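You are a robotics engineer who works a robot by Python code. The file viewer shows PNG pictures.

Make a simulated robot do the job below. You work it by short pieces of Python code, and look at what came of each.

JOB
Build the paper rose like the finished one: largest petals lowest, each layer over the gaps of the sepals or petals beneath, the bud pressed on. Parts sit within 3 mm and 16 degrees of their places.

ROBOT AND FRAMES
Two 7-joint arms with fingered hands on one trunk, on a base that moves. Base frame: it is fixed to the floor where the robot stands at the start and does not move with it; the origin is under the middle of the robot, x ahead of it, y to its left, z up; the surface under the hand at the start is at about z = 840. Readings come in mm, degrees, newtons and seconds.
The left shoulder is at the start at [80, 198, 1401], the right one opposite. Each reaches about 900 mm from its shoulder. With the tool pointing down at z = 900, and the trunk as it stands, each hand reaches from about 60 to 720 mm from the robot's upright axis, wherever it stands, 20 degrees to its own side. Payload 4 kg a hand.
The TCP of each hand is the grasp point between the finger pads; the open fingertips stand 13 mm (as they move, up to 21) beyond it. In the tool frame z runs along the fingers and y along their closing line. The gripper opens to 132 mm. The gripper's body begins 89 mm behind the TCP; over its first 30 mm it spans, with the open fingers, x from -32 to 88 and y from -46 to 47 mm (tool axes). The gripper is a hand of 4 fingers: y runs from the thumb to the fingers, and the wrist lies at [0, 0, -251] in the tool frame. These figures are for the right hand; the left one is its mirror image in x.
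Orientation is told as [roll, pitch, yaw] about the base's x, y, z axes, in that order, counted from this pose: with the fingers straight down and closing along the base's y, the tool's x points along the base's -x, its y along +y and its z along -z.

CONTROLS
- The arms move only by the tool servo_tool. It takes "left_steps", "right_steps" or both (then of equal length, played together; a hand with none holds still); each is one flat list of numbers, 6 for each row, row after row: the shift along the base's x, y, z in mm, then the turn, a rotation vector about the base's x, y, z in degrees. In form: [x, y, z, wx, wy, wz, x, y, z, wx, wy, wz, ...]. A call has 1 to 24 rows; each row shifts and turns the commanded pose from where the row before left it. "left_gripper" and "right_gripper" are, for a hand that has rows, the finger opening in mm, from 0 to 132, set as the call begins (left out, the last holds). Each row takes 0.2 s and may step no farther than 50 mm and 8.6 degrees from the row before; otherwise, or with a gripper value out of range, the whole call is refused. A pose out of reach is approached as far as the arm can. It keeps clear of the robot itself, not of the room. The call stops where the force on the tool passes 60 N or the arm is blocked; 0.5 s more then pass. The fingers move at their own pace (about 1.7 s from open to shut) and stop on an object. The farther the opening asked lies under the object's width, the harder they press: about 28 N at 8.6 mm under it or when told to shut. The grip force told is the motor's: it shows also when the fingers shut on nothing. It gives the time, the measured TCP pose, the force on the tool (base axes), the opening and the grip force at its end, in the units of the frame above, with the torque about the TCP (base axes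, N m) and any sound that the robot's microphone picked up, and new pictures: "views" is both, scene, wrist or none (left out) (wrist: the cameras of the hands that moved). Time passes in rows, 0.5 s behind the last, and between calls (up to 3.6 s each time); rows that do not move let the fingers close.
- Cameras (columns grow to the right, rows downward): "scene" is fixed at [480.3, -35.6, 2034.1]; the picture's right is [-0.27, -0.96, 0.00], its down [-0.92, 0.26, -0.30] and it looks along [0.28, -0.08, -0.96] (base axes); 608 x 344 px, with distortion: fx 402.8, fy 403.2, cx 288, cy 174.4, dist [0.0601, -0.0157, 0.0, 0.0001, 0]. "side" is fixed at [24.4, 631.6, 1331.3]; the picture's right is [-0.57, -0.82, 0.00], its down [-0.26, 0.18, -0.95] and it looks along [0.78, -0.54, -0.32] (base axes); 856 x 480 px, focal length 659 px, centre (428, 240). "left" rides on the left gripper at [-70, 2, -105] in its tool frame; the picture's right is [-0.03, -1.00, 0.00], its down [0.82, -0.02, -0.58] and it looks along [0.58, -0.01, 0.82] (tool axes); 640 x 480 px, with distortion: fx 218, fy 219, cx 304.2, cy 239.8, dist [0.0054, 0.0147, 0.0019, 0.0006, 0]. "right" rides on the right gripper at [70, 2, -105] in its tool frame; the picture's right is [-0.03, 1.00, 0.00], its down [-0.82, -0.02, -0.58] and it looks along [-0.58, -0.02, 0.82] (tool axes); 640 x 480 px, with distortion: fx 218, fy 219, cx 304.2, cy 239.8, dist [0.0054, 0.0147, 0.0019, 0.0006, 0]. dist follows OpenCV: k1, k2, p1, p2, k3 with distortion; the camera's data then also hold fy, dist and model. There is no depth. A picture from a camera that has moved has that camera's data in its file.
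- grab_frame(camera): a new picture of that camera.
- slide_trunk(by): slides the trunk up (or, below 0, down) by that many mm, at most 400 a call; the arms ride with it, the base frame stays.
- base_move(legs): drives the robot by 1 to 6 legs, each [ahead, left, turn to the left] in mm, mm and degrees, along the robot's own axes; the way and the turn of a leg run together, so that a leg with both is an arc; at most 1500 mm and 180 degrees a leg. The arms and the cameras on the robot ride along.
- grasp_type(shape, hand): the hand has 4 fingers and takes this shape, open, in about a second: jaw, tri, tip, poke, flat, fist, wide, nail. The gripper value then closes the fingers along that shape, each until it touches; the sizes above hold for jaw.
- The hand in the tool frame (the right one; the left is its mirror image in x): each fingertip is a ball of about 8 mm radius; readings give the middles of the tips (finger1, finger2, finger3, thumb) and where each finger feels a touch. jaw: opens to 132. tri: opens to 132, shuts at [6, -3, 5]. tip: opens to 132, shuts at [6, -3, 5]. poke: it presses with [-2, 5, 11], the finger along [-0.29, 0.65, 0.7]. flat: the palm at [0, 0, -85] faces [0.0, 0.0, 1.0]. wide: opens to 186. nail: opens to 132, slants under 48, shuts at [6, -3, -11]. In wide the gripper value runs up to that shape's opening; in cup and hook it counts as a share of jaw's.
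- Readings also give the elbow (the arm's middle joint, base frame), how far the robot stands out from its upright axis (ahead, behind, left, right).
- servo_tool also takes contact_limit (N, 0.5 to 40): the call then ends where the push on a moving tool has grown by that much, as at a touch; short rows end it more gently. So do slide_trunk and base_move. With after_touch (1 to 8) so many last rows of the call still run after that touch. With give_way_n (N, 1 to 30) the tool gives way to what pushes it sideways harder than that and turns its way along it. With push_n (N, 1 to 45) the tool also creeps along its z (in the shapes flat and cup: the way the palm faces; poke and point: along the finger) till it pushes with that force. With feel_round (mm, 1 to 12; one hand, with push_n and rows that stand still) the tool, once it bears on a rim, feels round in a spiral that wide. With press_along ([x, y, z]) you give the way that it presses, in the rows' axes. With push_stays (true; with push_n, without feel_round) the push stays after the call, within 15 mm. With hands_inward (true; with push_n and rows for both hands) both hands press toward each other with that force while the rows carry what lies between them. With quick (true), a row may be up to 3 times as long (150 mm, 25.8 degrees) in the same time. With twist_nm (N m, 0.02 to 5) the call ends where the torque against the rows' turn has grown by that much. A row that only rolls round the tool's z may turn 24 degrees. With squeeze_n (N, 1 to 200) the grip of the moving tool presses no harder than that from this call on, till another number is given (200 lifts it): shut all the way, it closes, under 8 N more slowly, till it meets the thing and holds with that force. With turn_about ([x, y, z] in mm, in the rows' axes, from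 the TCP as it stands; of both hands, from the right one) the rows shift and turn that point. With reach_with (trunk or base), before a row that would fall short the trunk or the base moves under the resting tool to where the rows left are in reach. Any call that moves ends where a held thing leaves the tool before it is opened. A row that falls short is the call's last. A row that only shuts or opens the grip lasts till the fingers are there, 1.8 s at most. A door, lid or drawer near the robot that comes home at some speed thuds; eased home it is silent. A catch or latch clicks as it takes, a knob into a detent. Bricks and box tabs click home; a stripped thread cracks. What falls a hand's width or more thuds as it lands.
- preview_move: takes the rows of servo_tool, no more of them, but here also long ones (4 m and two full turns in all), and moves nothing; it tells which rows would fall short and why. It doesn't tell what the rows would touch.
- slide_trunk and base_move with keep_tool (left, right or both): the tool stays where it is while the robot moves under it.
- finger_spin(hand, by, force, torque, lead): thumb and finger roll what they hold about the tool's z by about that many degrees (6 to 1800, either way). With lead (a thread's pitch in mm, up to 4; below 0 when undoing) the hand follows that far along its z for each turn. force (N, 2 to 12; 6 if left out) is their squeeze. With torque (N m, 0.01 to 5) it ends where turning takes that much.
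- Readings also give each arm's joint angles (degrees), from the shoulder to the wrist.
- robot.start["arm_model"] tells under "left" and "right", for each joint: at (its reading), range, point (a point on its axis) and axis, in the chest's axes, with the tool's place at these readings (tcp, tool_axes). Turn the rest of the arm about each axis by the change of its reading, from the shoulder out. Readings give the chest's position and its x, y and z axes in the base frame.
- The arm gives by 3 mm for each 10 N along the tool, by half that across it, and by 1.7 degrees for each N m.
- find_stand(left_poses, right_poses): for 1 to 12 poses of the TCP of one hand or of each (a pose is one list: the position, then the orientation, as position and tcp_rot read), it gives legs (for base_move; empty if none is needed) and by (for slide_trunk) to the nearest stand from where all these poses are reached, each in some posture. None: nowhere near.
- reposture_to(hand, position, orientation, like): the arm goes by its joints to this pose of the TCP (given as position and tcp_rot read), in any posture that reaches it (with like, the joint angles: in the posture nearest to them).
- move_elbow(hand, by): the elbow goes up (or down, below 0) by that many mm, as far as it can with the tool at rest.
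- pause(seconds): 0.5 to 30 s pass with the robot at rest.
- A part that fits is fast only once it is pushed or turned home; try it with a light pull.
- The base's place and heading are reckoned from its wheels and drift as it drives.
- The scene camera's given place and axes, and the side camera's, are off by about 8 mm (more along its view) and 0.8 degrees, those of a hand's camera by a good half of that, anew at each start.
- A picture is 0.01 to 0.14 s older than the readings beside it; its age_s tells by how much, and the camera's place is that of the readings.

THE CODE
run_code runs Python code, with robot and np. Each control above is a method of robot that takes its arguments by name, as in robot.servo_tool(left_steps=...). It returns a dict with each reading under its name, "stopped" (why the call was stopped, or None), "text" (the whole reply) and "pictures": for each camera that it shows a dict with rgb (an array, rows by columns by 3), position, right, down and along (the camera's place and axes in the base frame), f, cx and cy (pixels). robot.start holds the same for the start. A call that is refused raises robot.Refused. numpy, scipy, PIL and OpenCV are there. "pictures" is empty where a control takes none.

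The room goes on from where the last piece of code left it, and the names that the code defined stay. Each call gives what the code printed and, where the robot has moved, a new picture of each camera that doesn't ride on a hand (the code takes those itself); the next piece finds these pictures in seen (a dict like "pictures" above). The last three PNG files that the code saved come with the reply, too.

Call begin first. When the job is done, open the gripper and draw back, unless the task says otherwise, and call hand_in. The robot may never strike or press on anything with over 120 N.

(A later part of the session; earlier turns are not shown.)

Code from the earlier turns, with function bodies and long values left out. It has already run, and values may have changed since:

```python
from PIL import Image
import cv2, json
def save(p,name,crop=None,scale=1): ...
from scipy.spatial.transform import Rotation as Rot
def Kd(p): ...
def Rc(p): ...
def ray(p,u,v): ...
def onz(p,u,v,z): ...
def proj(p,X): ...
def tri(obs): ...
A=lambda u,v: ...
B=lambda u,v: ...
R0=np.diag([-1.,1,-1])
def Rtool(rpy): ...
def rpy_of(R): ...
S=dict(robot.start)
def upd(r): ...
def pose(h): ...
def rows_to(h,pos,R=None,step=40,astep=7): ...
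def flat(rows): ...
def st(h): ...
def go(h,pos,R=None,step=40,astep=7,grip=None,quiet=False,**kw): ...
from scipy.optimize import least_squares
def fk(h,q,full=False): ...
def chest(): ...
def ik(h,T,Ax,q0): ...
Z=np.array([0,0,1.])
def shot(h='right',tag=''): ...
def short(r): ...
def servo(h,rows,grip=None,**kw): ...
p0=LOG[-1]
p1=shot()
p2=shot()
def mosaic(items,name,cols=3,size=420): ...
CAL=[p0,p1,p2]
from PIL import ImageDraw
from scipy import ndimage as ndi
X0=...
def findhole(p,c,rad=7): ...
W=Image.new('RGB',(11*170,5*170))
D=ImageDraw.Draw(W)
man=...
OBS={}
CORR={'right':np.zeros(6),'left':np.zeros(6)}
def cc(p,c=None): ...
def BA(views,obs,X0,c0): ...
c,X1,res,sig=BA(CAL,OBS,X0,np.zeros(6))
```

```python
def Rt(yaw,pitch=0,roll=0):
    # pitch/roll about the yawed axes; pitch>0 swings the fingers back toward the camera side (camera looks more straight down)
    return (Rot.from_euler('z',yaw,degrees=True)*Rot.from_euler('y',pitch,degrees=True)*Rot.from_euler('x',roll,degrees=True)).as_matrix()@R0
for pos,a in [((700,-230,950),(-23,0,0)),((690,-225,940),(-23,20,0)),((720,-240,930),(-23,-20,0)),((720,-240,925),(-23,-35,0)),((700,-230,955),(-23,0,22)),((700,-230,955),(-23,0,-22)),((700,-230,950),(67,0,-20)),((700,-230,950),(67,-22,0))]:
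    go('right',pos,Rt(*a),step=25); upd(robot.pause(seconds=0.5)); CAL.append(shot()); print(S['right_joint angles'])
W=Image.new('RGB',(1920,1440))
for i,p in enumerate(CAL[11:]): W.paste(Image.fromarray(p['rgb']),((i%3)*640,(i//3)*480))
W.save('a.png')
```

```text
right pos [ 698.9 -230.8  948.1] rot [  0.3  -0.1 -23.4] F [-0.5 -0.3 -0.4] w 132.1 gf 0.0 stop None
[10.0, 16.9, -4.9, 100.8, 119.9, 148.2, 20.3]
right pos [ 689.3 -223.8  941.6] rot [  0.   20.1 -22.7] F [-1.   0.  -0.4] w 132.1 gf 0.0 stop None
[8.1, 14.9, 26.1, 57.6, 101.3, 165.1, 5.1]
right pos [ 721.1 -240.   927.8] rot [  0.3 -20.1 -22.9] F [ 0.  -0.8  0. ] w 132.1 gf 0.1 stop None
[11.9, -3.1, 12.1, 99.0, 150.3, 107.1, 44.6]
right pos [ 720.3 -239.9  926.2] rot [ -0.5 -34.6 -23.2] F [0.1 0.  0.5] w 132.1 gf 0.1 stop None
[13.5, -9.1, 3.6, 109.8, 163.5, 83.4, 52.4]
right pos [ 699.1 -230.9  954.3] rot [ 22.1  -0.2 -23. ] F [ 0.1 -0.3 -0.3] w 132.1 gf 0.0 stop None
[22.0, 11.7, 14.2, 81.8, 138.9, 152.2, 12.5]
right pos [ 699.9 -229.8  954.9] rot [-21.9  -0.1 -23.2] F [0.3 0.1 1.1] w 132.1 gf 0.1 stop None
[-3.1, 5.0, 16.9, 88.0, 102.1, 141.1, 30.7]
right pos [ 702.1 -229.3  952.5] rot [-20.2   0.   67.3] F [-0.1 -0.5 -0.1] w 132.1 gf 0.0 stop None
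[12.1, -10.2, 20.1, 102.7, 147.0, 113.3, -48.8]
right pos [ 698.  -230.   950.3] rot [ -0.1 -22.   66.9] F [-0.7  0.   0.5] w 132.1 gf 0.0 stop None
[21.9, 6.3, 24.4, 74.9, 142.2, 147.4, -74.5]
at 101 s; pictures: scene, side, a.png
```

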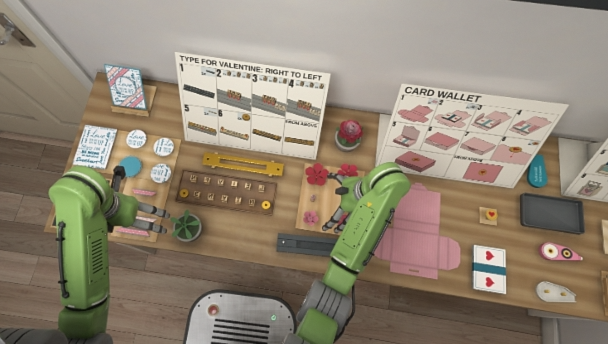

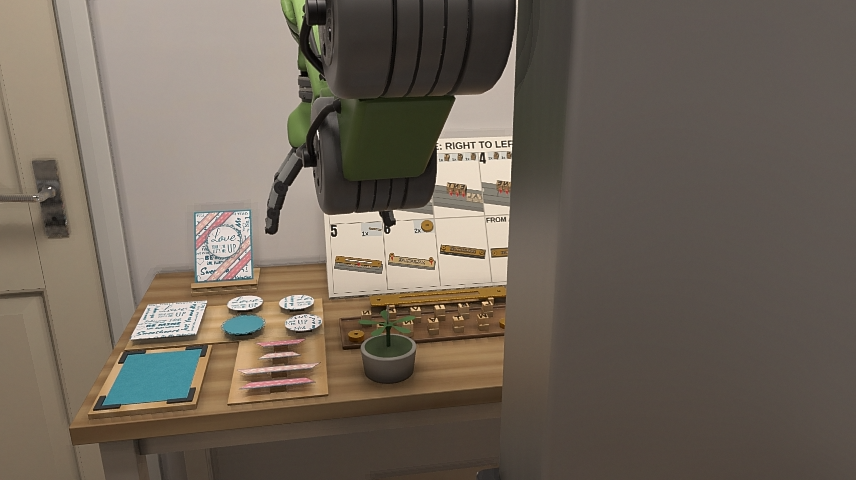

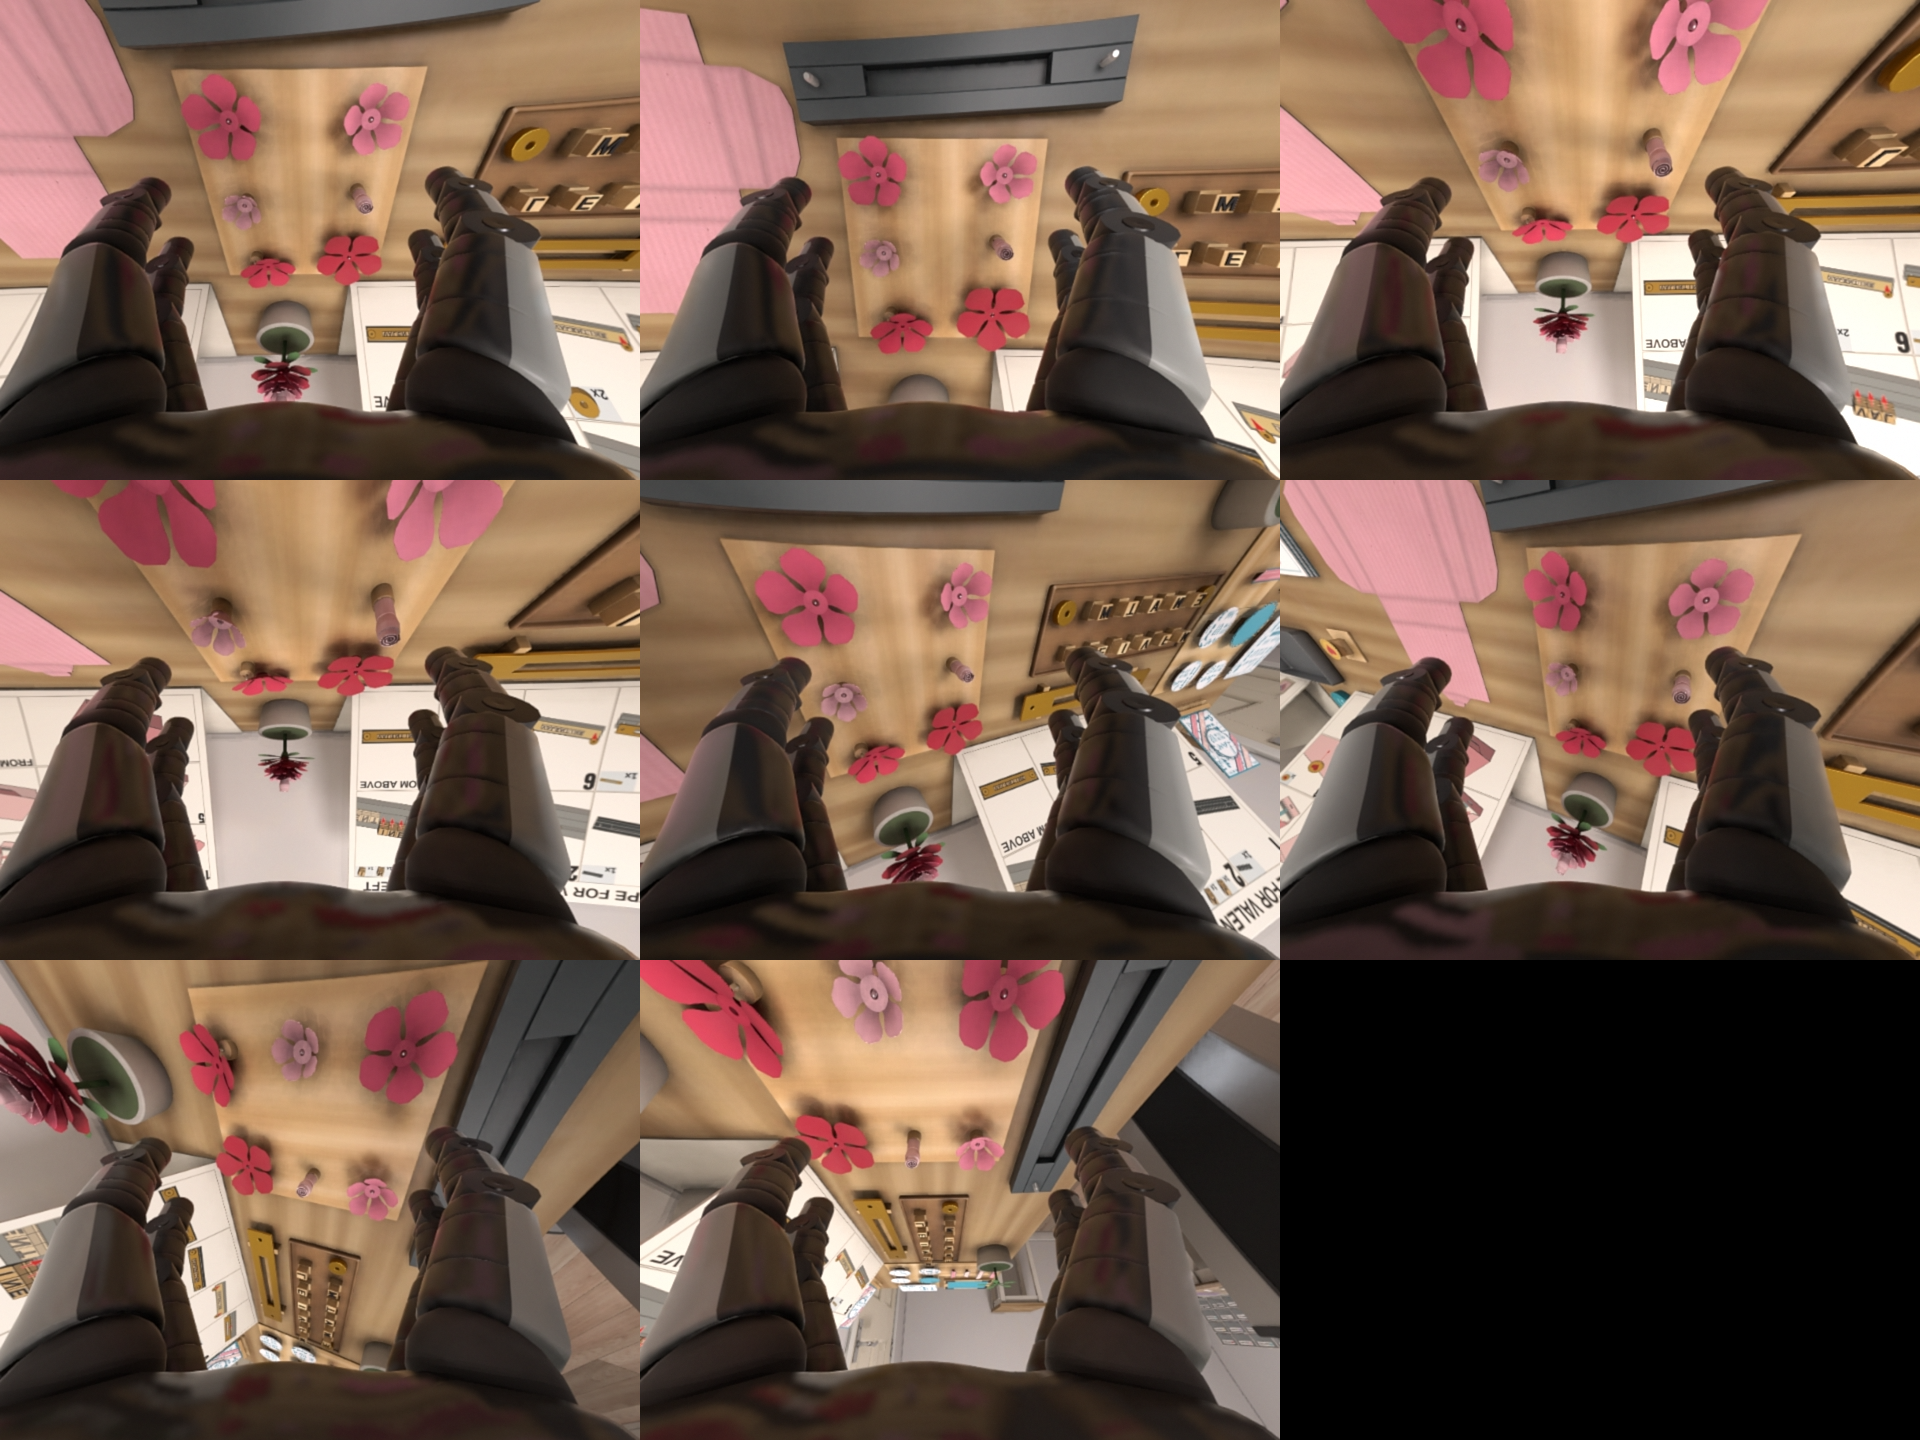

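```python
m2={11:dict(L3=(228,121),L4=(371,119),L5=(243,205),L1=(349,257),L2=(267,268),c1=(172,69),c2=(427,66)),
12:dict(L3=(877,174),L4=(1004,175),L5=(883,253),L1=(993,313),L2=(903,327),c1=(836,138),c2=(1047,138)),
13:dict(L3=(1461,25),L4=(1692,26),L1=(1633,217)),
15:dict(L3=(815,603),L4=(959,595),L5=(843,695),L1=(954,727),L2=(877,757),c1=(720,539),c2=(995,550)),
16:dict(L3=(1562,595),L4=(1706,600),L5=(1566,674),L1=(1661,745),L2=(1582,738),c1=(1526,548),c2=(1801,534)),
17:dict(L3=(403,1053),L5=(302,1052),L4=(373,1191),L1=(246,1165),L2=(214,1064)),
18:dict(L3=(1004,994),L5=(874,994),L4=(979,1147),L1=(835,1143),L2=(733,1011))}
for i,d in m2.items():
    k=i-11
    for n,a in d.items():
        if n[0]=='L': OBS[i,n]=np.array(a,float)-[(k%3)*640,(k//3)*480]
c,X1,res,sig=BA(CAL,OBS,X1,c)
print(np.round(c,2).tolist(),X1,res.std(),sig)
def sheet(keys,name,cols=11,hw=10,sz=160):
    W=Image.new('RGB',(cols*sz,((len(keys)+cols-1)//cols)*sz));D=ImageDraw.Draw(W)
    for k,(i,n) in enumerate(keys):
        h=OBS[i,n];x0,y0=int(h[0])-hw,int(h[1])-hw;o=np.array([(k%cols)*sz,(k//cols)*sz])
        W.paste(Image.fromarray(CAL[i]['rgb']).crop((x0,y0,x0+2*hw,y0+2*hw)).resize((sz,sz),Image.BICUBIC),tuple(o))
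        a=(h-[x0,y0]+.5)*sz/2/hw+o;D.ellipse([a[0]-2,a[1]-2,a[0]+2,a[1]+2],fill=(0,255,0));D.text(tuple(o+2),f'{i} {n}')
    W.save(name)
sheet([k for k in OBS if k[0]>10],'a.png')
for i in range(19): print(i,[(n,np.round(r,1).tolist()) for (k,n),r in zip(OBS,res) if k==i])
p=CAL[11];q=cc(p,c);im=Image.fromarray(p['rgb']).resize((1920,1440),Image.BICUBIC);D=ImageDraw.Draw(im)
for t in[(18,74,5),(-18,74,5),(-18,-74,5),(18,-74,5)]:
    C=p['tcp']+p['R']@np.array(t);d=C-q['position'];d/=np.linalg.norm(d);a=np.cross(d,Z);a/=np.linalg.norm(a);b=np.cross(d,a)
    for th in np.arange(0,6.28,.2):
        u=(proj(q,C+8*(a*np.cos(th)+b*np.sin(th)))[0]+.5)*3;D.ellipse([u[0]-1,u[1]-1,u[0]+1,u[1]+1],fill=(0,255,0))
im.crop((300,450,1500,900)).save('b.png')
```

```text
[2.54, 4.92, 6.48, -0.2, -0.0, 0.9] {'L1': array([ 811.2, -223.8,  860.5]), 'L2': array([ 791.2, -319.9,  850.6]), 'L3': array([ 641. , -262.8,  860.4]), 'L4': array([ 687.3, -163.5,  861.6]), 'L5': array([ 705.9, -293.5,  860.2])} 0.9296202180049863 [0.4 0.5 0.3 0.1 0.1 0.1 0.6 0.3 0.8 0.4 0.3 0.6 0.2 0.2 0.5 0.2 0.2 0.6 0.2 0.2 0.5]
0 [('L1', [0.9, -1.2]), ('L2', [0.3, -0.2]), ('L3', [-0.3, -1.9]), ('L4', [0.9, -2.6]), ('L5', [0.0, -0.7])]
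1 [('L1', [-0.0, -1.1]), ('L2', [-0.1, -0.6]), ('L3', [0.5, -1.7]), ('L4', [0.7, -1.5]), ('L5', [0.4, -1.0])]
2 [('L1', [0.3, 0.7]), ('L2', [0.5, 1.5]), ('L5', [0.2, 1.5])]
3 [('L1', [-0.1, -0.3]), ('L2', [-0.7, 0.3]), ('L3', [-0.4, -0.2]), ('L4', [-0.1, 0.2]), ('L5', [-0.5, -0.3])]
4 [('L1', [-1.4, -1.0]), ('L3', [-2.2, -1.0]), ('L4', [-0.9, -0.4])]
5 [('L3', [-0.6, -1.0]), ('L4', [0.4, 0.2])]
6 [('L3', [0.4, -1.3]), ('L4', [0.3, -0.0])]
7 [('L1', [-0.7, 0.0]), ('L3', [-0.7, 2.0]), ('L4', [-0.1, 0.6])]
8 [('L1', [0.5, 0.2]), ('L2', [0.1, 0.6]), ('L3', [0.2, -0.2]), ('L4', [0.5, 0.0]), ('L5', [0.2, 0.4])]
9 [('L1', [-0.0, -0.5]), ('L2', [0.5, 0.8]), ('L3', [0.0, 1.0]), ('L4', [0.1, 0.0]), ('L5', [0.4, 0.8])]
10 [('L2', [-0.4, -0.1]), ('L3', [-1.1, 0.4]), ('L5', [-1.0, 0.6])]
11 [('L3', [0.5, 1.5]), ('L4', [-0.6, 1.5]), ('L5', [1.1, 1.6]), ('L1', [-0.8, 0.3]), ('L2', [0.7, -0.5])]
12 [('L3', [-0.5, 0.3]), ('L4', [-0.4, -0.6]), ('L5', [-0.8, 0.2]), ('L1', [-1.7, 1.6]), ('L2', [-1.5, -0.2])]
13 [('L3', [-0.2, 0.2]), ('L4', [-0.2, -0.1]), ('L1', [-1.0, -2.0])]
14 []
15 [('L3', [0.9, -1.4]), ('L4', [1.0, 0.1]), ('L5', [0.7, -0.4]), ('L1', [-0.3, -0.4]), ('L2', [-2.0, -0.3])]
16 [('L3', [-0.2, 0.1]), ('L4', [-1.1, 0.8]), ('L5', [0.3, 0.4]), ('L1', [0.1, 1.8]), ('L2', [-0.2, -1.5])]
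17 [('L3', [2.0, -0.2]), ('L5', [0.9, -0.9]), ('L4', [0.2, 0.8]), ('L1', [2.1, 1.3]), ('L2', [2.9, 0.9])]
18 [('L3', [0.5, 0.4]), ('L5', [0.6, -0.0]), ('L4', [-1.0, -1.9]), ('L1', [1.3, 1.7]), ('L2', [-0.6, 0.3])]
at 101 s; pictures: a.png, b.png
```

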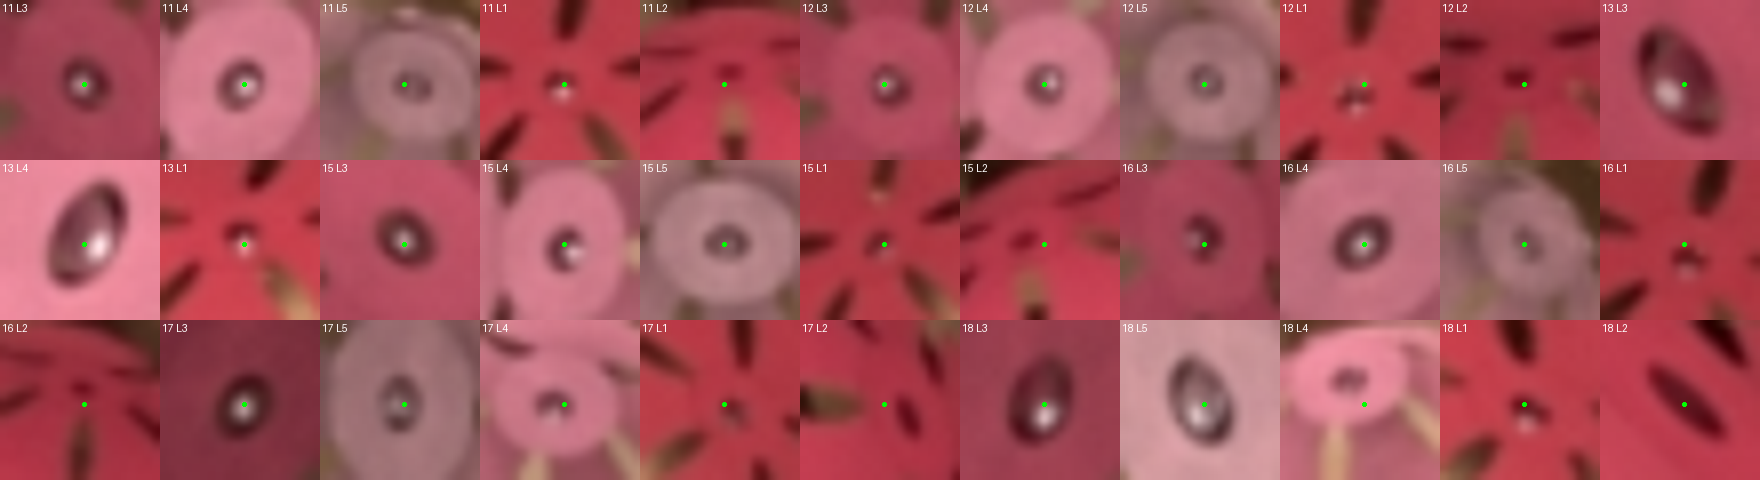

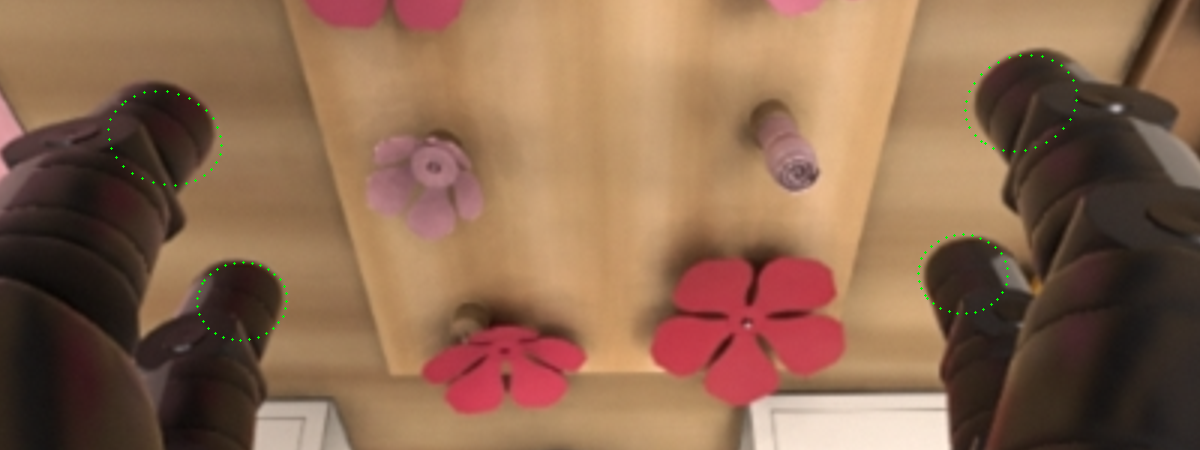

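```python
import time
CORR['right']=c.copy()
SK=np.array([0,.15,.3,.45,.6,.74,.87,.96,1.]);TK=np.array([-1,-.5,0,.5,1.])
def petal(sh):
    L,th0,th1,cup=sh[:4];w=np.abs(sh[4:13])
    sm=(SK[1:]+SK[:-1])/2;th=np.radians(th0+(th1-th0)*sm);ds=np.diff(SK)*L
    rho=5.5+np.r_[0,np.cumsum(ds*np.cos(th))];z=sh[13]+np.r_[0,np.cumsum(ds*np.sin(th))]
    tk=np.radians(th0+(th1-th0)*SK)
    y=w[:,None]*TK[None];o=cup/100*y**2
    return np.stack([rho[:,None]-o*np.sin(tk)[:,None],y,z[:,None]+o*np.cos(tk)[:,None]],-1)
RZ5=[Rot.from_euler('z',72*k,degrees=True).as_matrix() for k in range(5)]
def flower(sh): 
    g=petal(sh);return np.array([g@R.T for R in RZ5])
def Rpose(ps): return Rot.from_rotvec([ps[3],ps[4],0],degrees=True).as_matrix()@Rot.from_euler('z',ps[5],degrees=True).as_matrix()
HUB=np.array([[6.5*np.cos(a),6.5*np.sin(a),0] for a in np.linspace(0,2*np.pi,16,endpoint=False)])
def fproj(q,X):
    c_=(X-q['position'])@Rc(q);x=c_[...,0]/c_[...,2];y=c_[...,1]/c_[...,2];r2=x*x+y*y
    k1,k2,p1_,p2_,k3=q.get('dist',np.zeros(5));k=1+k1*r2+k2*r2*r2
    return np.stack([q['f']*(x*k+2*p1_*x*y+p2_*(r2+2*x*x))+q['cx'],q.get('fy',q['f'])*(y*k+p1_*(r2+2*y*y)+2*p2_*x*y)+q['cy']],-1)
def render(q,sh,ps,box,off=(0,0),ss=6,sig=1.0):
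    R=Rpose(ps);G=flower(sh)@R.T+ps[:3];H=HUB@R.T+ps[:3]
    x0,y0,x1,y1=box;im=np.zeros(((y1-y0)*ss,(x1-x0)*ss),np.uint8)
    t=lambda X:np.round((((fproj(q,X)+off-[x0,y0]+.5)*ss)-.5)*16).astype(np.int32)
    g=t(G);quads=np.stack([g[:,:-1,:-1],g[:,1:,:-1],g[:,1:,1:],g[:,:-1,1:]],3).reshape(-1,4,2)
    for a in quads: cv2.fillConvexPoly(im,a,255,8,4)
    cv2.fillConvexPoly(im,t(H),255,8,4)
    m=cv2.resize(im.astype(np.float32)/255,(x1-x0,y1-y0),interpolation=cv2.INTER_AREA)
    return cv2.GaussianBlur(m,(0,0),sig)
def pmask(rgb):
    f=cv2.resize(rgb.astype(np.float32),None,fx=3,fy=3,interpolation=cv2.INTER_CUBIC);R,G,B=f[...,0],f[...,1],f[...,2]
    s=((R-G)*0.5+(B-G))/(R+25)
    return s
for i in (2,11,17):
    s=pmask(CAL[i]['rgb']);Image.fromarray(np.clip(128+s*400,0,255).astype(np.uint8)).resize((960,720)).save(f'{"abc"[(2,11,17).index(i)]}.png')
s=pmask(CAL[11]['rgb'])
for n,(u,v) in dict(L3=(215,100),L4=(385,105),L5=(242,220),L1=(335,245),wood=(300,150),shadow=(338,120),fing=(100,300)).items(): print(n,s[v*3,u*3],CAL[11]['rgb'][v,u])
```

```text
L3 0.35937256 [173  68  86]
L4 0.26070163 [171  90 102]
L5 0.15998453 [159 109 113]
L1 0.33985138 [174  56  65]
wood -0.1070201 [205 159 112]
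shadow -0.05867901 [124  87  60]
fing -0.054771237 [47 36 26]
at 101 s; pictures: a.png, b.png, c.png
```

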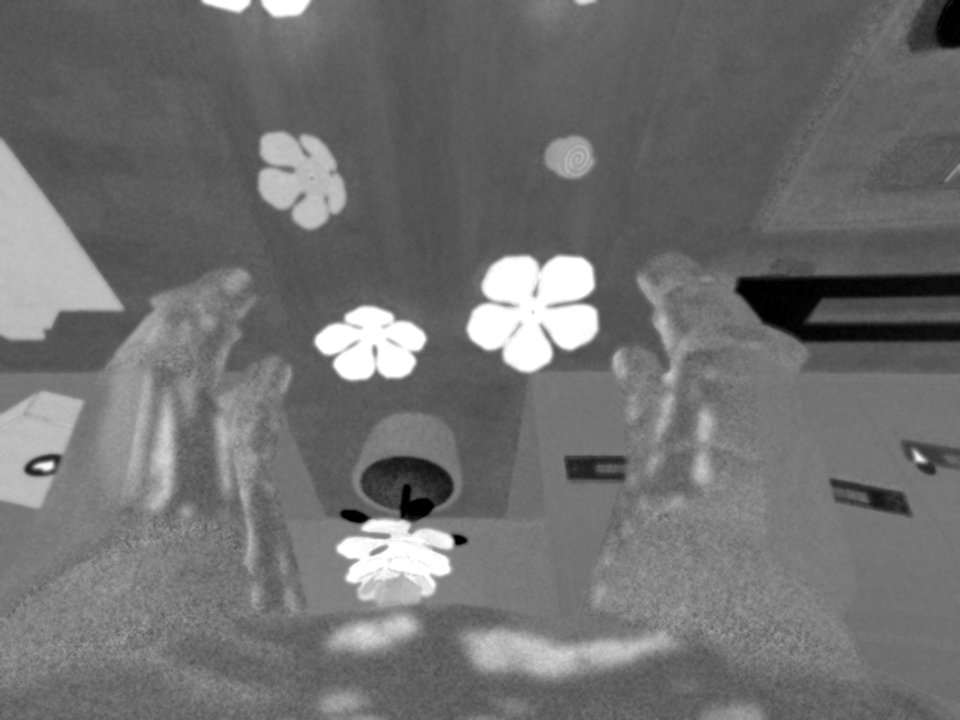

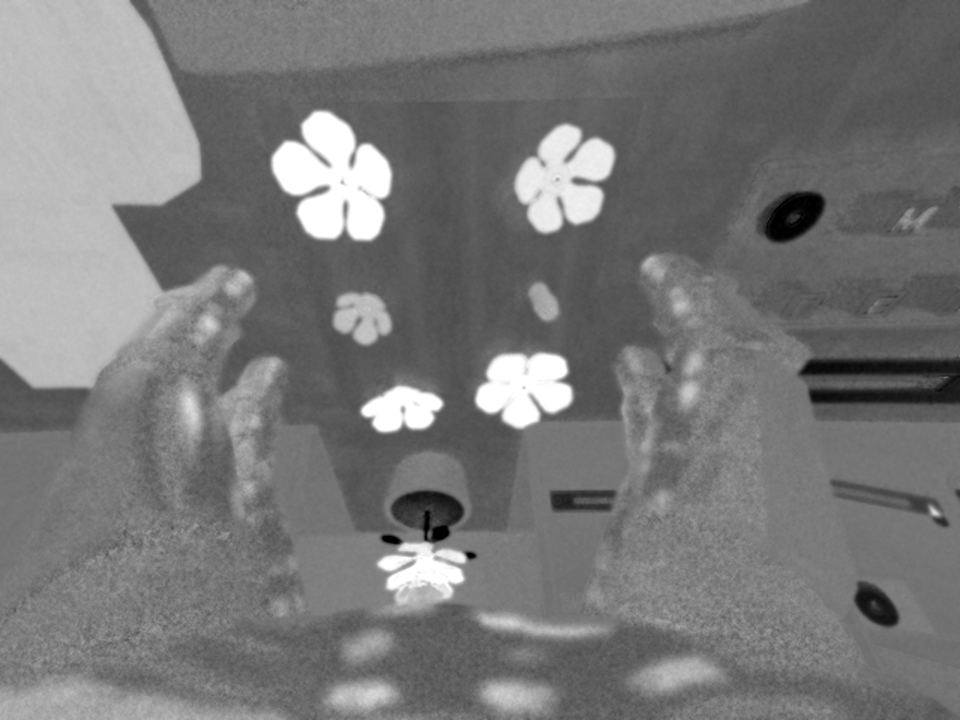

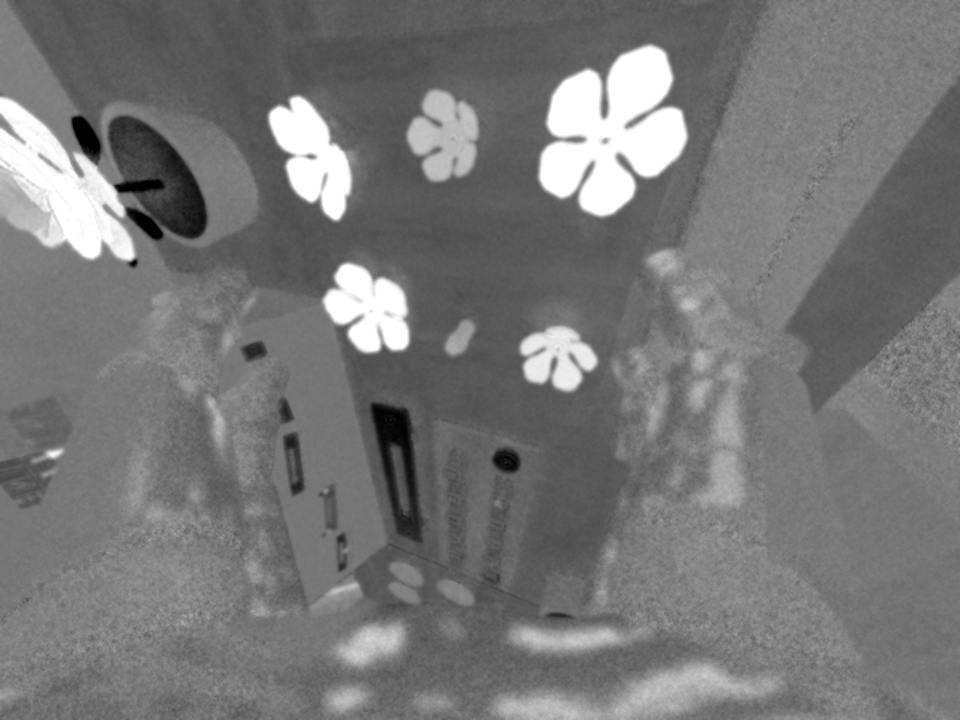

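```python
THR=dict(L1=.14,L2=.14,L3=.14,L4=.09,L5=.04)
def omask(p,box,thr,sig=1.0):
    x0,y0,x1,y1=box;s=pmask(p['rgb'][y0:y1,x0:x1]);m=(s>thr).astype(np.float32)
    m=cv2.resize(m,(x1-x0,y1-y0),interpolation=cv2.INTER_AREA)
    return cv2.GaussianBlur(m,(0,0),sig)
def getbox(q,sh,ps,pad=8):
    g=fproj(q,flower(sh)@Rpose(ps).T+ps[:3]).reshape(-1,2);H,Wd=q['rgb'].shape[:2]
    return (max(0,int(g[:,0].min())-pad),max(0,int(g[:,1].min())-pad),min(Wd,int(g[:,0].max())+pad),min(H,int(g[:,1].max())+pad))
def gn(f,x,steps,it=10,lam=1e-3):
    r=f(x)
    for _ in range(it):
        J=np.array([(f(x+np.eye(len(x))[k]*steps[k])-f(x-np.eye(len(x))[k]*steps[k]))/2 for k in range(len(x))]).T
        A=J.T@J;ok=False
        for l in(lam,lam*30,lam*1000):
            d=-np.linalg.solve(A+l*np.diag(np.diag(A))+1e-6*np.eye(len(x)),J.T@r)*steps;r2=f(x+d)
            if r2@r2<r@r: ok=True;break
        if not ok: break
        imp=1-r2@r2/(r@r);x=x+d;r=r2
        if imp<.003: break
    return x,r
WP=np.array([.08,.11,.2,.32,.39,.4,.32,.18,.03])
SH={n:np.r_[L,t,t,1,WP*L,-1.] for n,L,t in[('L1',33,18),('L2',31,28),('L3',28,38),('L4',25,50),('L5',21,62)]}
PS={n:np.r_[X1[n],0,0,0] for n in X1}
VW=dict(L1=[0,2,3,8,10,11,12,13,15,16,17,5,6,14],L2=[0,2,11,12,13,15,16,17,9,4,14],L3=[1,3,4,5,6,9,10,11,12,15,16,17],L4=[0,1,3,4,5,6,7,8,9,10,11,12,15,16,17,18],L5=[0,1,2,3,4,5,6,11,12,13,14,15,16,17])
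Q=[cc(p) for p in CAL]
def fitshape(n,sig,it):
    sh,ps=SH[n],PS[n];vs=VW[n];B=[getbox(Q[i],sh,ps) for i in vs];M=[omask(Q[i],b,THR[n],sig) for i,b in zip(vs,B)]
    offs=OFF.setdefault(n,np.zeros((len(vs),2)))
    def f(x): return np.concatenate([(render(Q[i],x[:14],x[14:],b,o,4,sig)-m).ravel() for i,b,m,o in zip(vs,B,M,offs)]+[(x[3:4]-1)*.3,(x[13:14]+1)*.3])
    x,r=gn(f,np.r_[sh,ps],np.r_[.4,1.5,1.5,.5,[.4]*9,.4,.3,.3,.3,1,1,1],it)
    SH[n],PS[n]=x[:14],x[14:]
    for k,(i,b,m) in enumerate(zip(vs,B,M)):
        offs[k],_=gn(lambda o:(render(Q[i],x[:14],x[14:],b,o,4,sig)-m).ravel(),offs[k],np.array([.4,.4]),3)
    return r@r
OFF={}
t0=time.time()
for n in SH:
    if n=='L2': PS[n][3:5]=np.array([.39,.92])*15
    i=12;best=[]
    for yaw in range(0,72,4):
        ps=PS[n].copy();ps[5]=yaw;b=getbox(Q[i],SH[n],PS[n]);best.append((((render(Q[i],SH[n],ps,b)-omask(Q[i],b,THR[n]))**2).sum(),yaw))
    PS[n][5]=min(best)[1]
    print(n,fitshape(n,2,4),SH[n],PS[n],time.time()-t0)
```

```text
L1 473.9372014034083 [33.  17.2  7.4 -0.   4.3  6.3  9.8 13.6 14.9 14.7 10.6  5.2  3.3 -0.2] [ 811.3 -224.   860.4    0.1   -0.8   46.7] 2.595707893371582
L2 222.7743783437512 [30.3 31.8 19.8  0.9  3.9  5.7  8.8 11.9 13.5 13.2  9.2  3.3  2.9 -1.1] [ 788.9 -318.   851.5   -1.9   16.4    7.3] 4.383283615112305
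L3 778.9188425267228 [27.5 43.3 26.4  0.8  4.3  4.8  6.8  9.9 11.4 11.2  8.8  4.2  3.1  0.7] [ 641.  -262.5  859.2    0.5    0.7    8.8] 7.087876081466675
L4 583.1310986318323 [25.5 56.  36.   0.9 10.4  3.6  5.7  8.1  9.7  9.5  8.   3.   4.4 -0.6] [ 687.8 -163.5  858.1    0.8   -0.    25.8] 9.837200403213501
L5 405.5503478482695 [20.9 58.8 47.   2.8  4.7  4.9  3.8  6.6  7.1  8.3  5.9  4.9  0.  -0.8] [ 705.5 -292.7  859.4    0.4    0.4   42.8] 12.373474836349487
at 101 s; pictures: none, as the robot has not moved
```

```python
for n in SH:
    SH[n][4]=3;SH[n][12]=1
    fitshape(n,1.2,6);print(n,round(fitshape(n,.8,8)),SH[n],PS[n])
    g=petal(SH[n]);print('   mid',g[:,2,[0,2]].T.tolist().__repr__() and np.round(g[:,2,0],1),np.round(g[:,2,2],1),'edge z',np.round(g[:,0,2],1))
def overlay(q,sh,ps,off=(0,0),size=380,box=None,col=(0,255,0),extra=None):
    b=box or getbox(q,sh,ps,10);w=max(b[2]-b[0],b[3]-b[1]);x0=(b[0]+b[2]-w)//2;y0=(b[1]+b[3]-w)//2
    im=Image.fromarray(q['rgb']).crop((x0,y0,x0+w,y0+w)).resize((size,size),Image.BICUBIC);D=ImageDraw.Draw(im)
    T=lambda X:(fproj(q,X)+off-[x0,y0]+.5)*size/w
    for g in T(flower(sh)@Rpose(ps).T+ps[:3]):
        D.line([tuple(a) for a in np.r_[g[:,0],g[::-1,-1]]],fill=col)
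    D.line([tuple(a) for a in T(np.r_[HUB,HUB[:1]]*(1.9/6.5)@Rpose(ps).T+ps[:3])],fill=col)
    if extra is not None: D.line([tuple(a) for a in T(np.array(extra))],fill=(0,255,255))
    return im
def tile(ims,name,cols=3):
    w,h=ims[0].size;W=Image.new('RGB',(cols*w,((len(ims)+cols-1)//cols)*h))
    for i,im in enumerate(ims): W.paste(im,((i%cols)*w,(i//cols)*h))
    W.save(name)
ims=[]
for n,l in dict(L1=[2,10,13,5],L2=[2,4,17,12],L3=[1,17,10,6],L4=[9,17,18,12],L5=[2,14,13,5]).items():
    for i in l: ims.append(overlay(Q[i],SH[n],PS[n],OFF[n][VW[n].index(i)],300))
tile(ims,'a.png',4)
```

```text
L1 616 [32.8 16.4  8.9  0.2  4.1  6.4  9.8 13.5 14.8 14.6 10.6  5.4  3.4 -0.3] [ 811.3 -224.   860.5    0.4   -1.1   47. ]
   mid [ 5.5 10.2 15.  19.8 24.6 29.  33.2 36.1 37.4] [-0.3  1.   2.2  3.4  4.5  5.4  6.1  6.6  6.8] edge z [-0.3  1.1  2.4  3.7  4.8  5.7  6.3  6.7  6.8]
L2 221 [30.3 38.9 10.1  0.2  4.   5.6  8.8 12.  13.4 12.8  8.8  4.2 -0.3  0.2] [ 788.7 -317.9  851.    -2.5   16.2    6.5]
   mid [ 5.5  9.1 13.  17.  21.1 25.1 28.9 31.6 32.8] [ 0.2  2.9  5.4  7.5  9.3 10.8 11.8 12.4 12.6] edge z [ 0.2  3.   5.5  7.8  9.7 11.1 12.  12.5 12.6]
L3 435 [27.7 45.1 25.8  0.8  4.5  4.7  6.6  9.8 11.2 11.3  8.8  4.3  2.9  0.4] [ 641.  -262.5  859.1    0.4    0.8    8.9]
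   mid [ 5.5  8.5 11.7 14.9 18.3 21.6 24.7 27.  28. ] [ 0.4  3.3  6.   8.5 10.9 13.  14.8 15.9 16.4] edge z [ 0.5  3.4  6.3  9.2 11.8 13.9 15.3 16.  16.5]
L4 416 [26.1 61.6 31.6  1.1 10.2  3.9  5.1  7.8  9.5  9.6  8.   3.9  2.1  0.5] [ 687.8 -163.4  856.3    0.9   -0.    25.8]
   mid [ 5.5  7.5  9.7 12.2 15.  17.7 20.4 22.3 23.2] [ 0.5  3.9  7.1 10.1 12.9 15.3 17.3 18.7 19.2] edge z [ 1.1  3.9  7.2 10.5 13.6 16.1 17.9 18.8 19.3]
L5 261 [20.7 63.2 41.7  2.   6.6  4.1  4.4  6.4  7.8  7.7  6.5  3.2  1.7  0. ] [ 705.5 -292.6  859.2    0.7    0.3   42.8]
   mid [ 5.5  7.   8.6 10.4 12.3 14.2 16.1 17.4 18. ] [ 0.   2.7  5.4  7.9 10.4 12.6 14.5 15.8 16.3] edge z [ 0.4  2.9  5.6  8.4 11.1 13.3 15.1 15.9 16.4]
at 101 s; pictures: a.png
```

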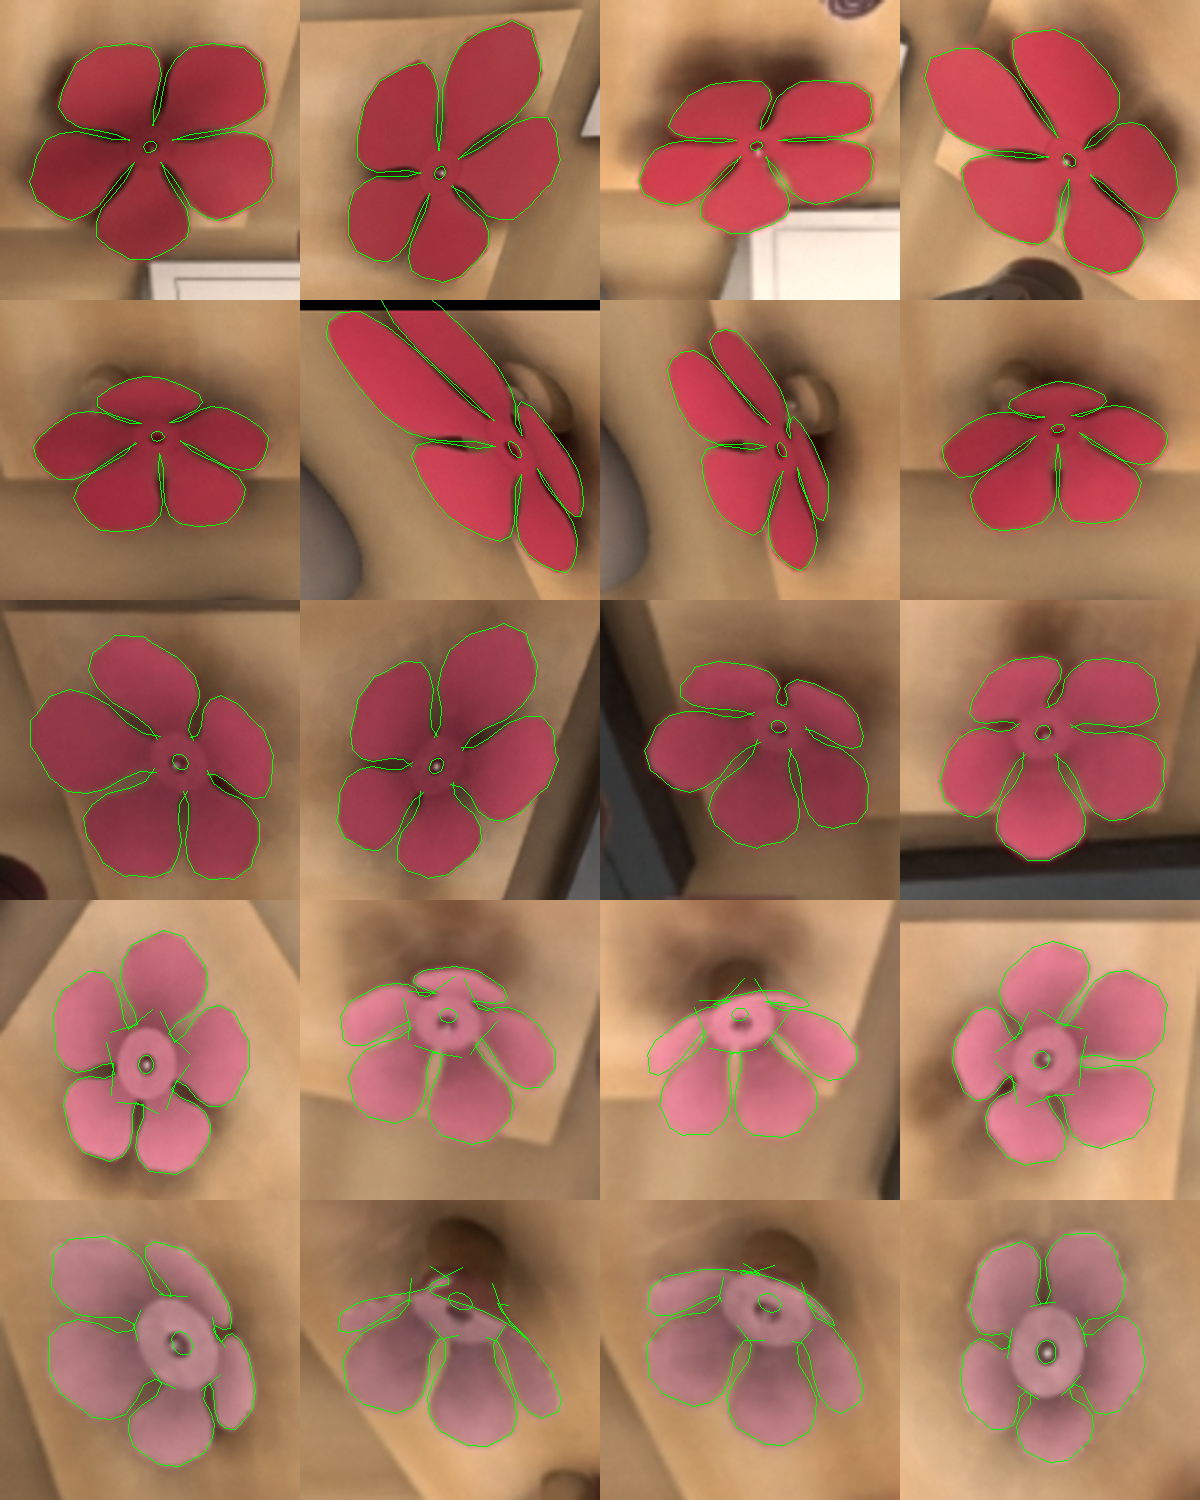

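```python
for n,dz in dict(L1=0.1,L2=0.0,L3=1.5,L4=4.3,L5=1.6).items():
    SH[n][13]-=dz;PS[n][2]+=dz
SH['L4'][4]=4;SH['L5'][4]=4
go('right',[690,-200,980],Rt(22))
def Rview(az,e):
    d=np.array([np.cos(np.radians(az)),np.sin(np.radians(az)),0]);e=np.radians(e)
    zt=np.cos(e)*d-np.sin(e)*Z;xt=np.sin(e)*d+np.cos(e)*Z
    return np.array([xt,np.cross(zt,xt),zt]).T,d
Rv,dv=Rview(-68,45)
go('left',[764,269,1030])
go('left',[720,360,1020],Rt(45))
go('left',[700,380,1000],Rt(112))
print(S['left_joint angles'])
pot=np.array([753,194,915.])
rows=rows_to('left',pot-dv*170+Z*40,Rv)
print(robot.preview_move(left_steps=flat(rows))['text'])
```

```text
right pos [ 690.4 -200.9  980.1] rot [ 0.1  0.  21.9] F [ 0.4  0.3 -0.3] w 132.1 gf 0.1 stop None
left pos [ 764.7  270.8 1031.8] rot [ -0.2  -0.3 -23. ] F [0.  0.1 0.9] w 131.9 gf 0.1 stop None
left hand out of reach, approached as far as the arm can: row 2 (row 2: the arm would meet the robot's body; short by 9.0 mm and 6.0 degrees)
left pos [ 758.3  281.2 1030.4] rot [ -0.2  -0.4 -15.4] F [-0.1  0.1  0.3] w 131.9 gf 0.0 stop None
left hand out of reach, approached as far as the arm can: row 1 (row 1: the arm would meet the robot's body; short by 5.0 mm and 5.0 degrees)
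left pos [ 758.3  282.8 1029.9] rot [ -0.1  -0.3 -13.6] F [-0.1 -0.4 -0.5] w 131.9 gf 0.0 stop None
[6.4, -54.6, 80.6, 87.7, 118.5, 149.8, -148.6]
left hand would fall short: row 1, 2, 3, 4, 5, 6, 7, 8, 9, 10, 11, 12, 13, 14, 15, 16, 17, 18, 19 (row 1: the arm would meet the robot's body; short by 6.0 mm and 7.0 degrees; another posture of the arm reaches the last pose; with reach_with the robot looks for a place from which the rows are in reach)
left fingertips at the last pose, as now bent (base frame): [[618.0, 331.0, 939.0], [627.0, 307.0, 965.0], [764.0, 363.0, 965.0], [755.0, 386.0, 940.0]]
at 106 s; pictures: scene, side
```

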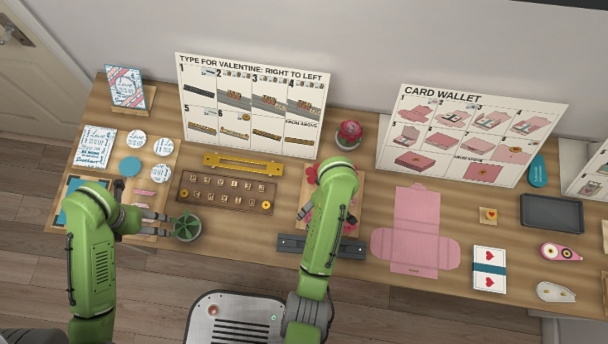

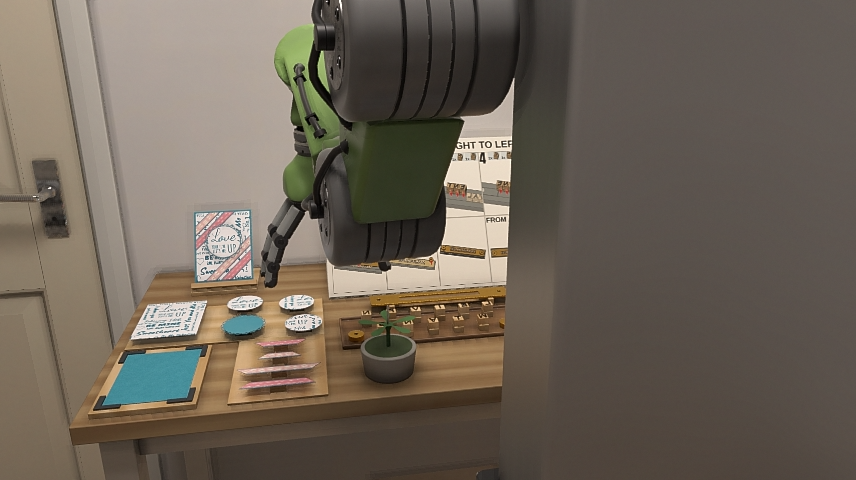

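```python
def ikb(h,pos,R,q0):
    c_,C=chest();return ik(h,C.T@(np.array(pos)-c_),C.T@R,np.array(q0,float))
for az,e in[(-68,45),(-80,45),(-60,45)]:
  Rv,dv=Rview(az,e)
  for d,z in[(200,1030),(90,915)]:
    pos=np.r_[(pot-dv*d)[:2],z]
    for q0 in([30,10,20,80,120,140,0],[30,10,20,80,-120,-140,0]):
        q,er=ikb('left',pos,Rv,q0);print(az,d,z,q,round(er,1))
```

```text
-68 200 1030 [ 78.9 -66.   73.3  90.9 147.4 164.  -94.1] 18.4
-68 200 1030 [ 107.    13.9   49.9  147.  -131.8 -164.    -3.4] 290.0
-68 90 915 [ 60.9 -19.  -12.1 129.6 164.  147.9 -65.8] 49.8
-68 90 915 [  79.2   -0.3   20.3  147.  -164.  -164.   -26.2] 415.2
-80 200 1030 [  70.8  -63.8   95.    62.3  145.   164.  -100.6] 2.7
-80 200 1030 [  81.7   10.4    8.6  147.  -164.  -164.   -35. ] 316.8
-80 90 915 [ 51.  -11.4 -12.1 123.1 164.  147.9 -66.6] 26.5
-80 90 915 [  72.7    3.3   10.6  147.  -164.  -164.   -33.4] 416.3
-60 200 1030 [ 85.5 -66.   57.2 109.  147.8 164.  -91.7] 24.2
-60 200 1030 [ 107.    12.5   55.   147.  -131.6 -164.     4.3] 278.5
-60 90 915 [ 73.9 -26.6 -12.1 132.7 164.  148.2 -72.5] 62.5
-60 90 915 [  82.9   -2.3   28.4  147.  -164.  -164.   -19.5] 416.1
at 106 s; pictures: none, as the robot has not moved
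```

```python
for az in(-95,-113,-130):
 for e in(40,50,60):
  Rv,dv=Rview(az,e)
  for d,z in[(170,1020),(90,915)]:
    pos=np.r_[(pot-dv*d)[:2],z]
    q,er=ikb('left',pos,Rv,[30,10,20,80,120,140,0]);print(az,e,d,z,q,round(er,1))
```

```text
-95 40 170 1020 [  57.6  -43.7   95.    37.3  147.7  164.  -103.4] 0.7
-95 40 90 915 [ 45.7  -1.8 -11.8 109.1 164.  152.7 -78.4] 0.3
-95 50 170 1020 [ 53.4 -47.1  88.9  55.9 142.1 164.  -98. ] 0.0
-95 50 90 915 [ 40.1 -16.4  12.5 103.5 161.6 145.4 -69. ] 0.0
-95 60 170 1020 [ 47.8 -47.6  81.7  71.4 135.  164.  -92.9] 0.0
-95 60 90 915 [ 33.1 -19.4  15.2 108.  155.9 141.2 -60.9] 0.0
-113 40 170 1020 [  46.1  -15.5   90.9    7.7  142.7  164.  -113. ] 0.0
-113 40 90 915 [ 37.5 -15.3  44.9  56.6 157.  153.7 -94.2] 0.0
-113 50 170 1020 [  43.   -24.9   91.    26.4  137.8  164.  -108.4] 0.0
-113 50 90 915 [ 33.5 -17.8  40.6  71.1 153.  151.2 -87.3] 0.0
-113 60 170 1020 [  39.1  -30.9   87.4   44.3  131.7  164.  -104.5] 0.0
-113 60 90 915 [ 28.4 -18.5  35.1  83.9 147.7 148.6 -80.7] 0.0
-130 40 170 1020 [  35.6    7.3   71.8    2.   138.2  164.  -120.3] 14.5
-130 40 90 915 [  29.6   -2.7   51.5   29.9  150.9  153.2 -106.5] 0.0
-130 50 170 1020 [  33.6   -1.5   80.6    8.9  133.1  164.  -118.4] 0.0
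-130 50 90 915 [  26.6  -10.7   53.4   44.3  148.2  150.6 -100.1] 0.0
-130 60 170 1020 [  30.7  -11.7   83.3   24.8  129.7  162.1 -113.5] 0.0
-130 60 90 915 [ 22.8 -13.8  46.7  62.8 142.4 150.6 -95.6] 0.0
at 106 s; pictures: none, as the robot has not moved
```

```python
Rv,dv=Rview(-113,58)
pos=np.r_[(pot-dv*150)[:2],1000]
q,er=ikb('left',pos,Rv,[30,10,20,80,120,140,0]);print(q,er)
try:
    r=upd(robot.reposture_to(hand='left',position=[float(x) for x in pos],orientation=[float(x) for x in rpy_of(Rv)],like=[float(x) for x in q]));print(r['text'])
except robot.Refused as e: print(e)
save(shot('left'),'a.png',None,2)
```

```text
[ 37.6 -30.9  80.9  49.5 136.8 160.7 -99.7] 0.0007497547343975767
t: 108.6
left_position: [811.7, 333.3, 1000.2]
left_tcp_rot: [0.1, 31.8, 67.1]
left_ft_force: [0.3, -0.3, 0.0]
left_moment: [0.02, -0.02, -0.03]
left_grip_width: 131.9
left_grip_force: 0.1
left_shape: jaw
left_fingertips: [[-18.2, 74.1, 5.1], [18.6, 73.3, 4.8], [17.8, -74.4, 5.6], [-17.6, -73.8, 5.0]]
left_joint angles: [38.1, -31.8, 82.4, 48.2, 138.2, 158.9, -98.8]
left_elbow: [567.2, 378.0, 1204.3]
right_position: [689.6, -199.4, 978.9]
right_tcp_rot: [0.2, -0.1, 22.1]
right_ft_force: [-0.2, 0.3, -0.8]
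right_moment: [0.01, -0.02, -0.01]
right_grip_width: 132.1
right_grip_force: 0.1
right_shape: jaw
right_fingertips: [[18.1, 73.9, 4.4], [-18.1, 74.3, 5.4], [-18.6, -73.9, 3.8], [17.9, -74.1, 4.6]]
right_joint angles: [7.0, -3.1, 31.5, 88.4, 110.5, 159.0, -31.7]
right_elbow: [439.2, -58.1, 1127.3]
trunk travel left (down, up): [-833.0, 7.0]
robot x, y, heading: [353.6, 209.8, -22.7]
stands out: [548.0, 275.0, 485.0, 322.0]
chest position: [355.0, 208.2, 1424.0]
chest axes: [[0.9204, -0.391, -0.0017], [0.391, 0.9204, -0.0002], [0.0016, -0.0005, 1.0]]
stops so far: 1
at 109 s; pictures: scene, side, a.png
```

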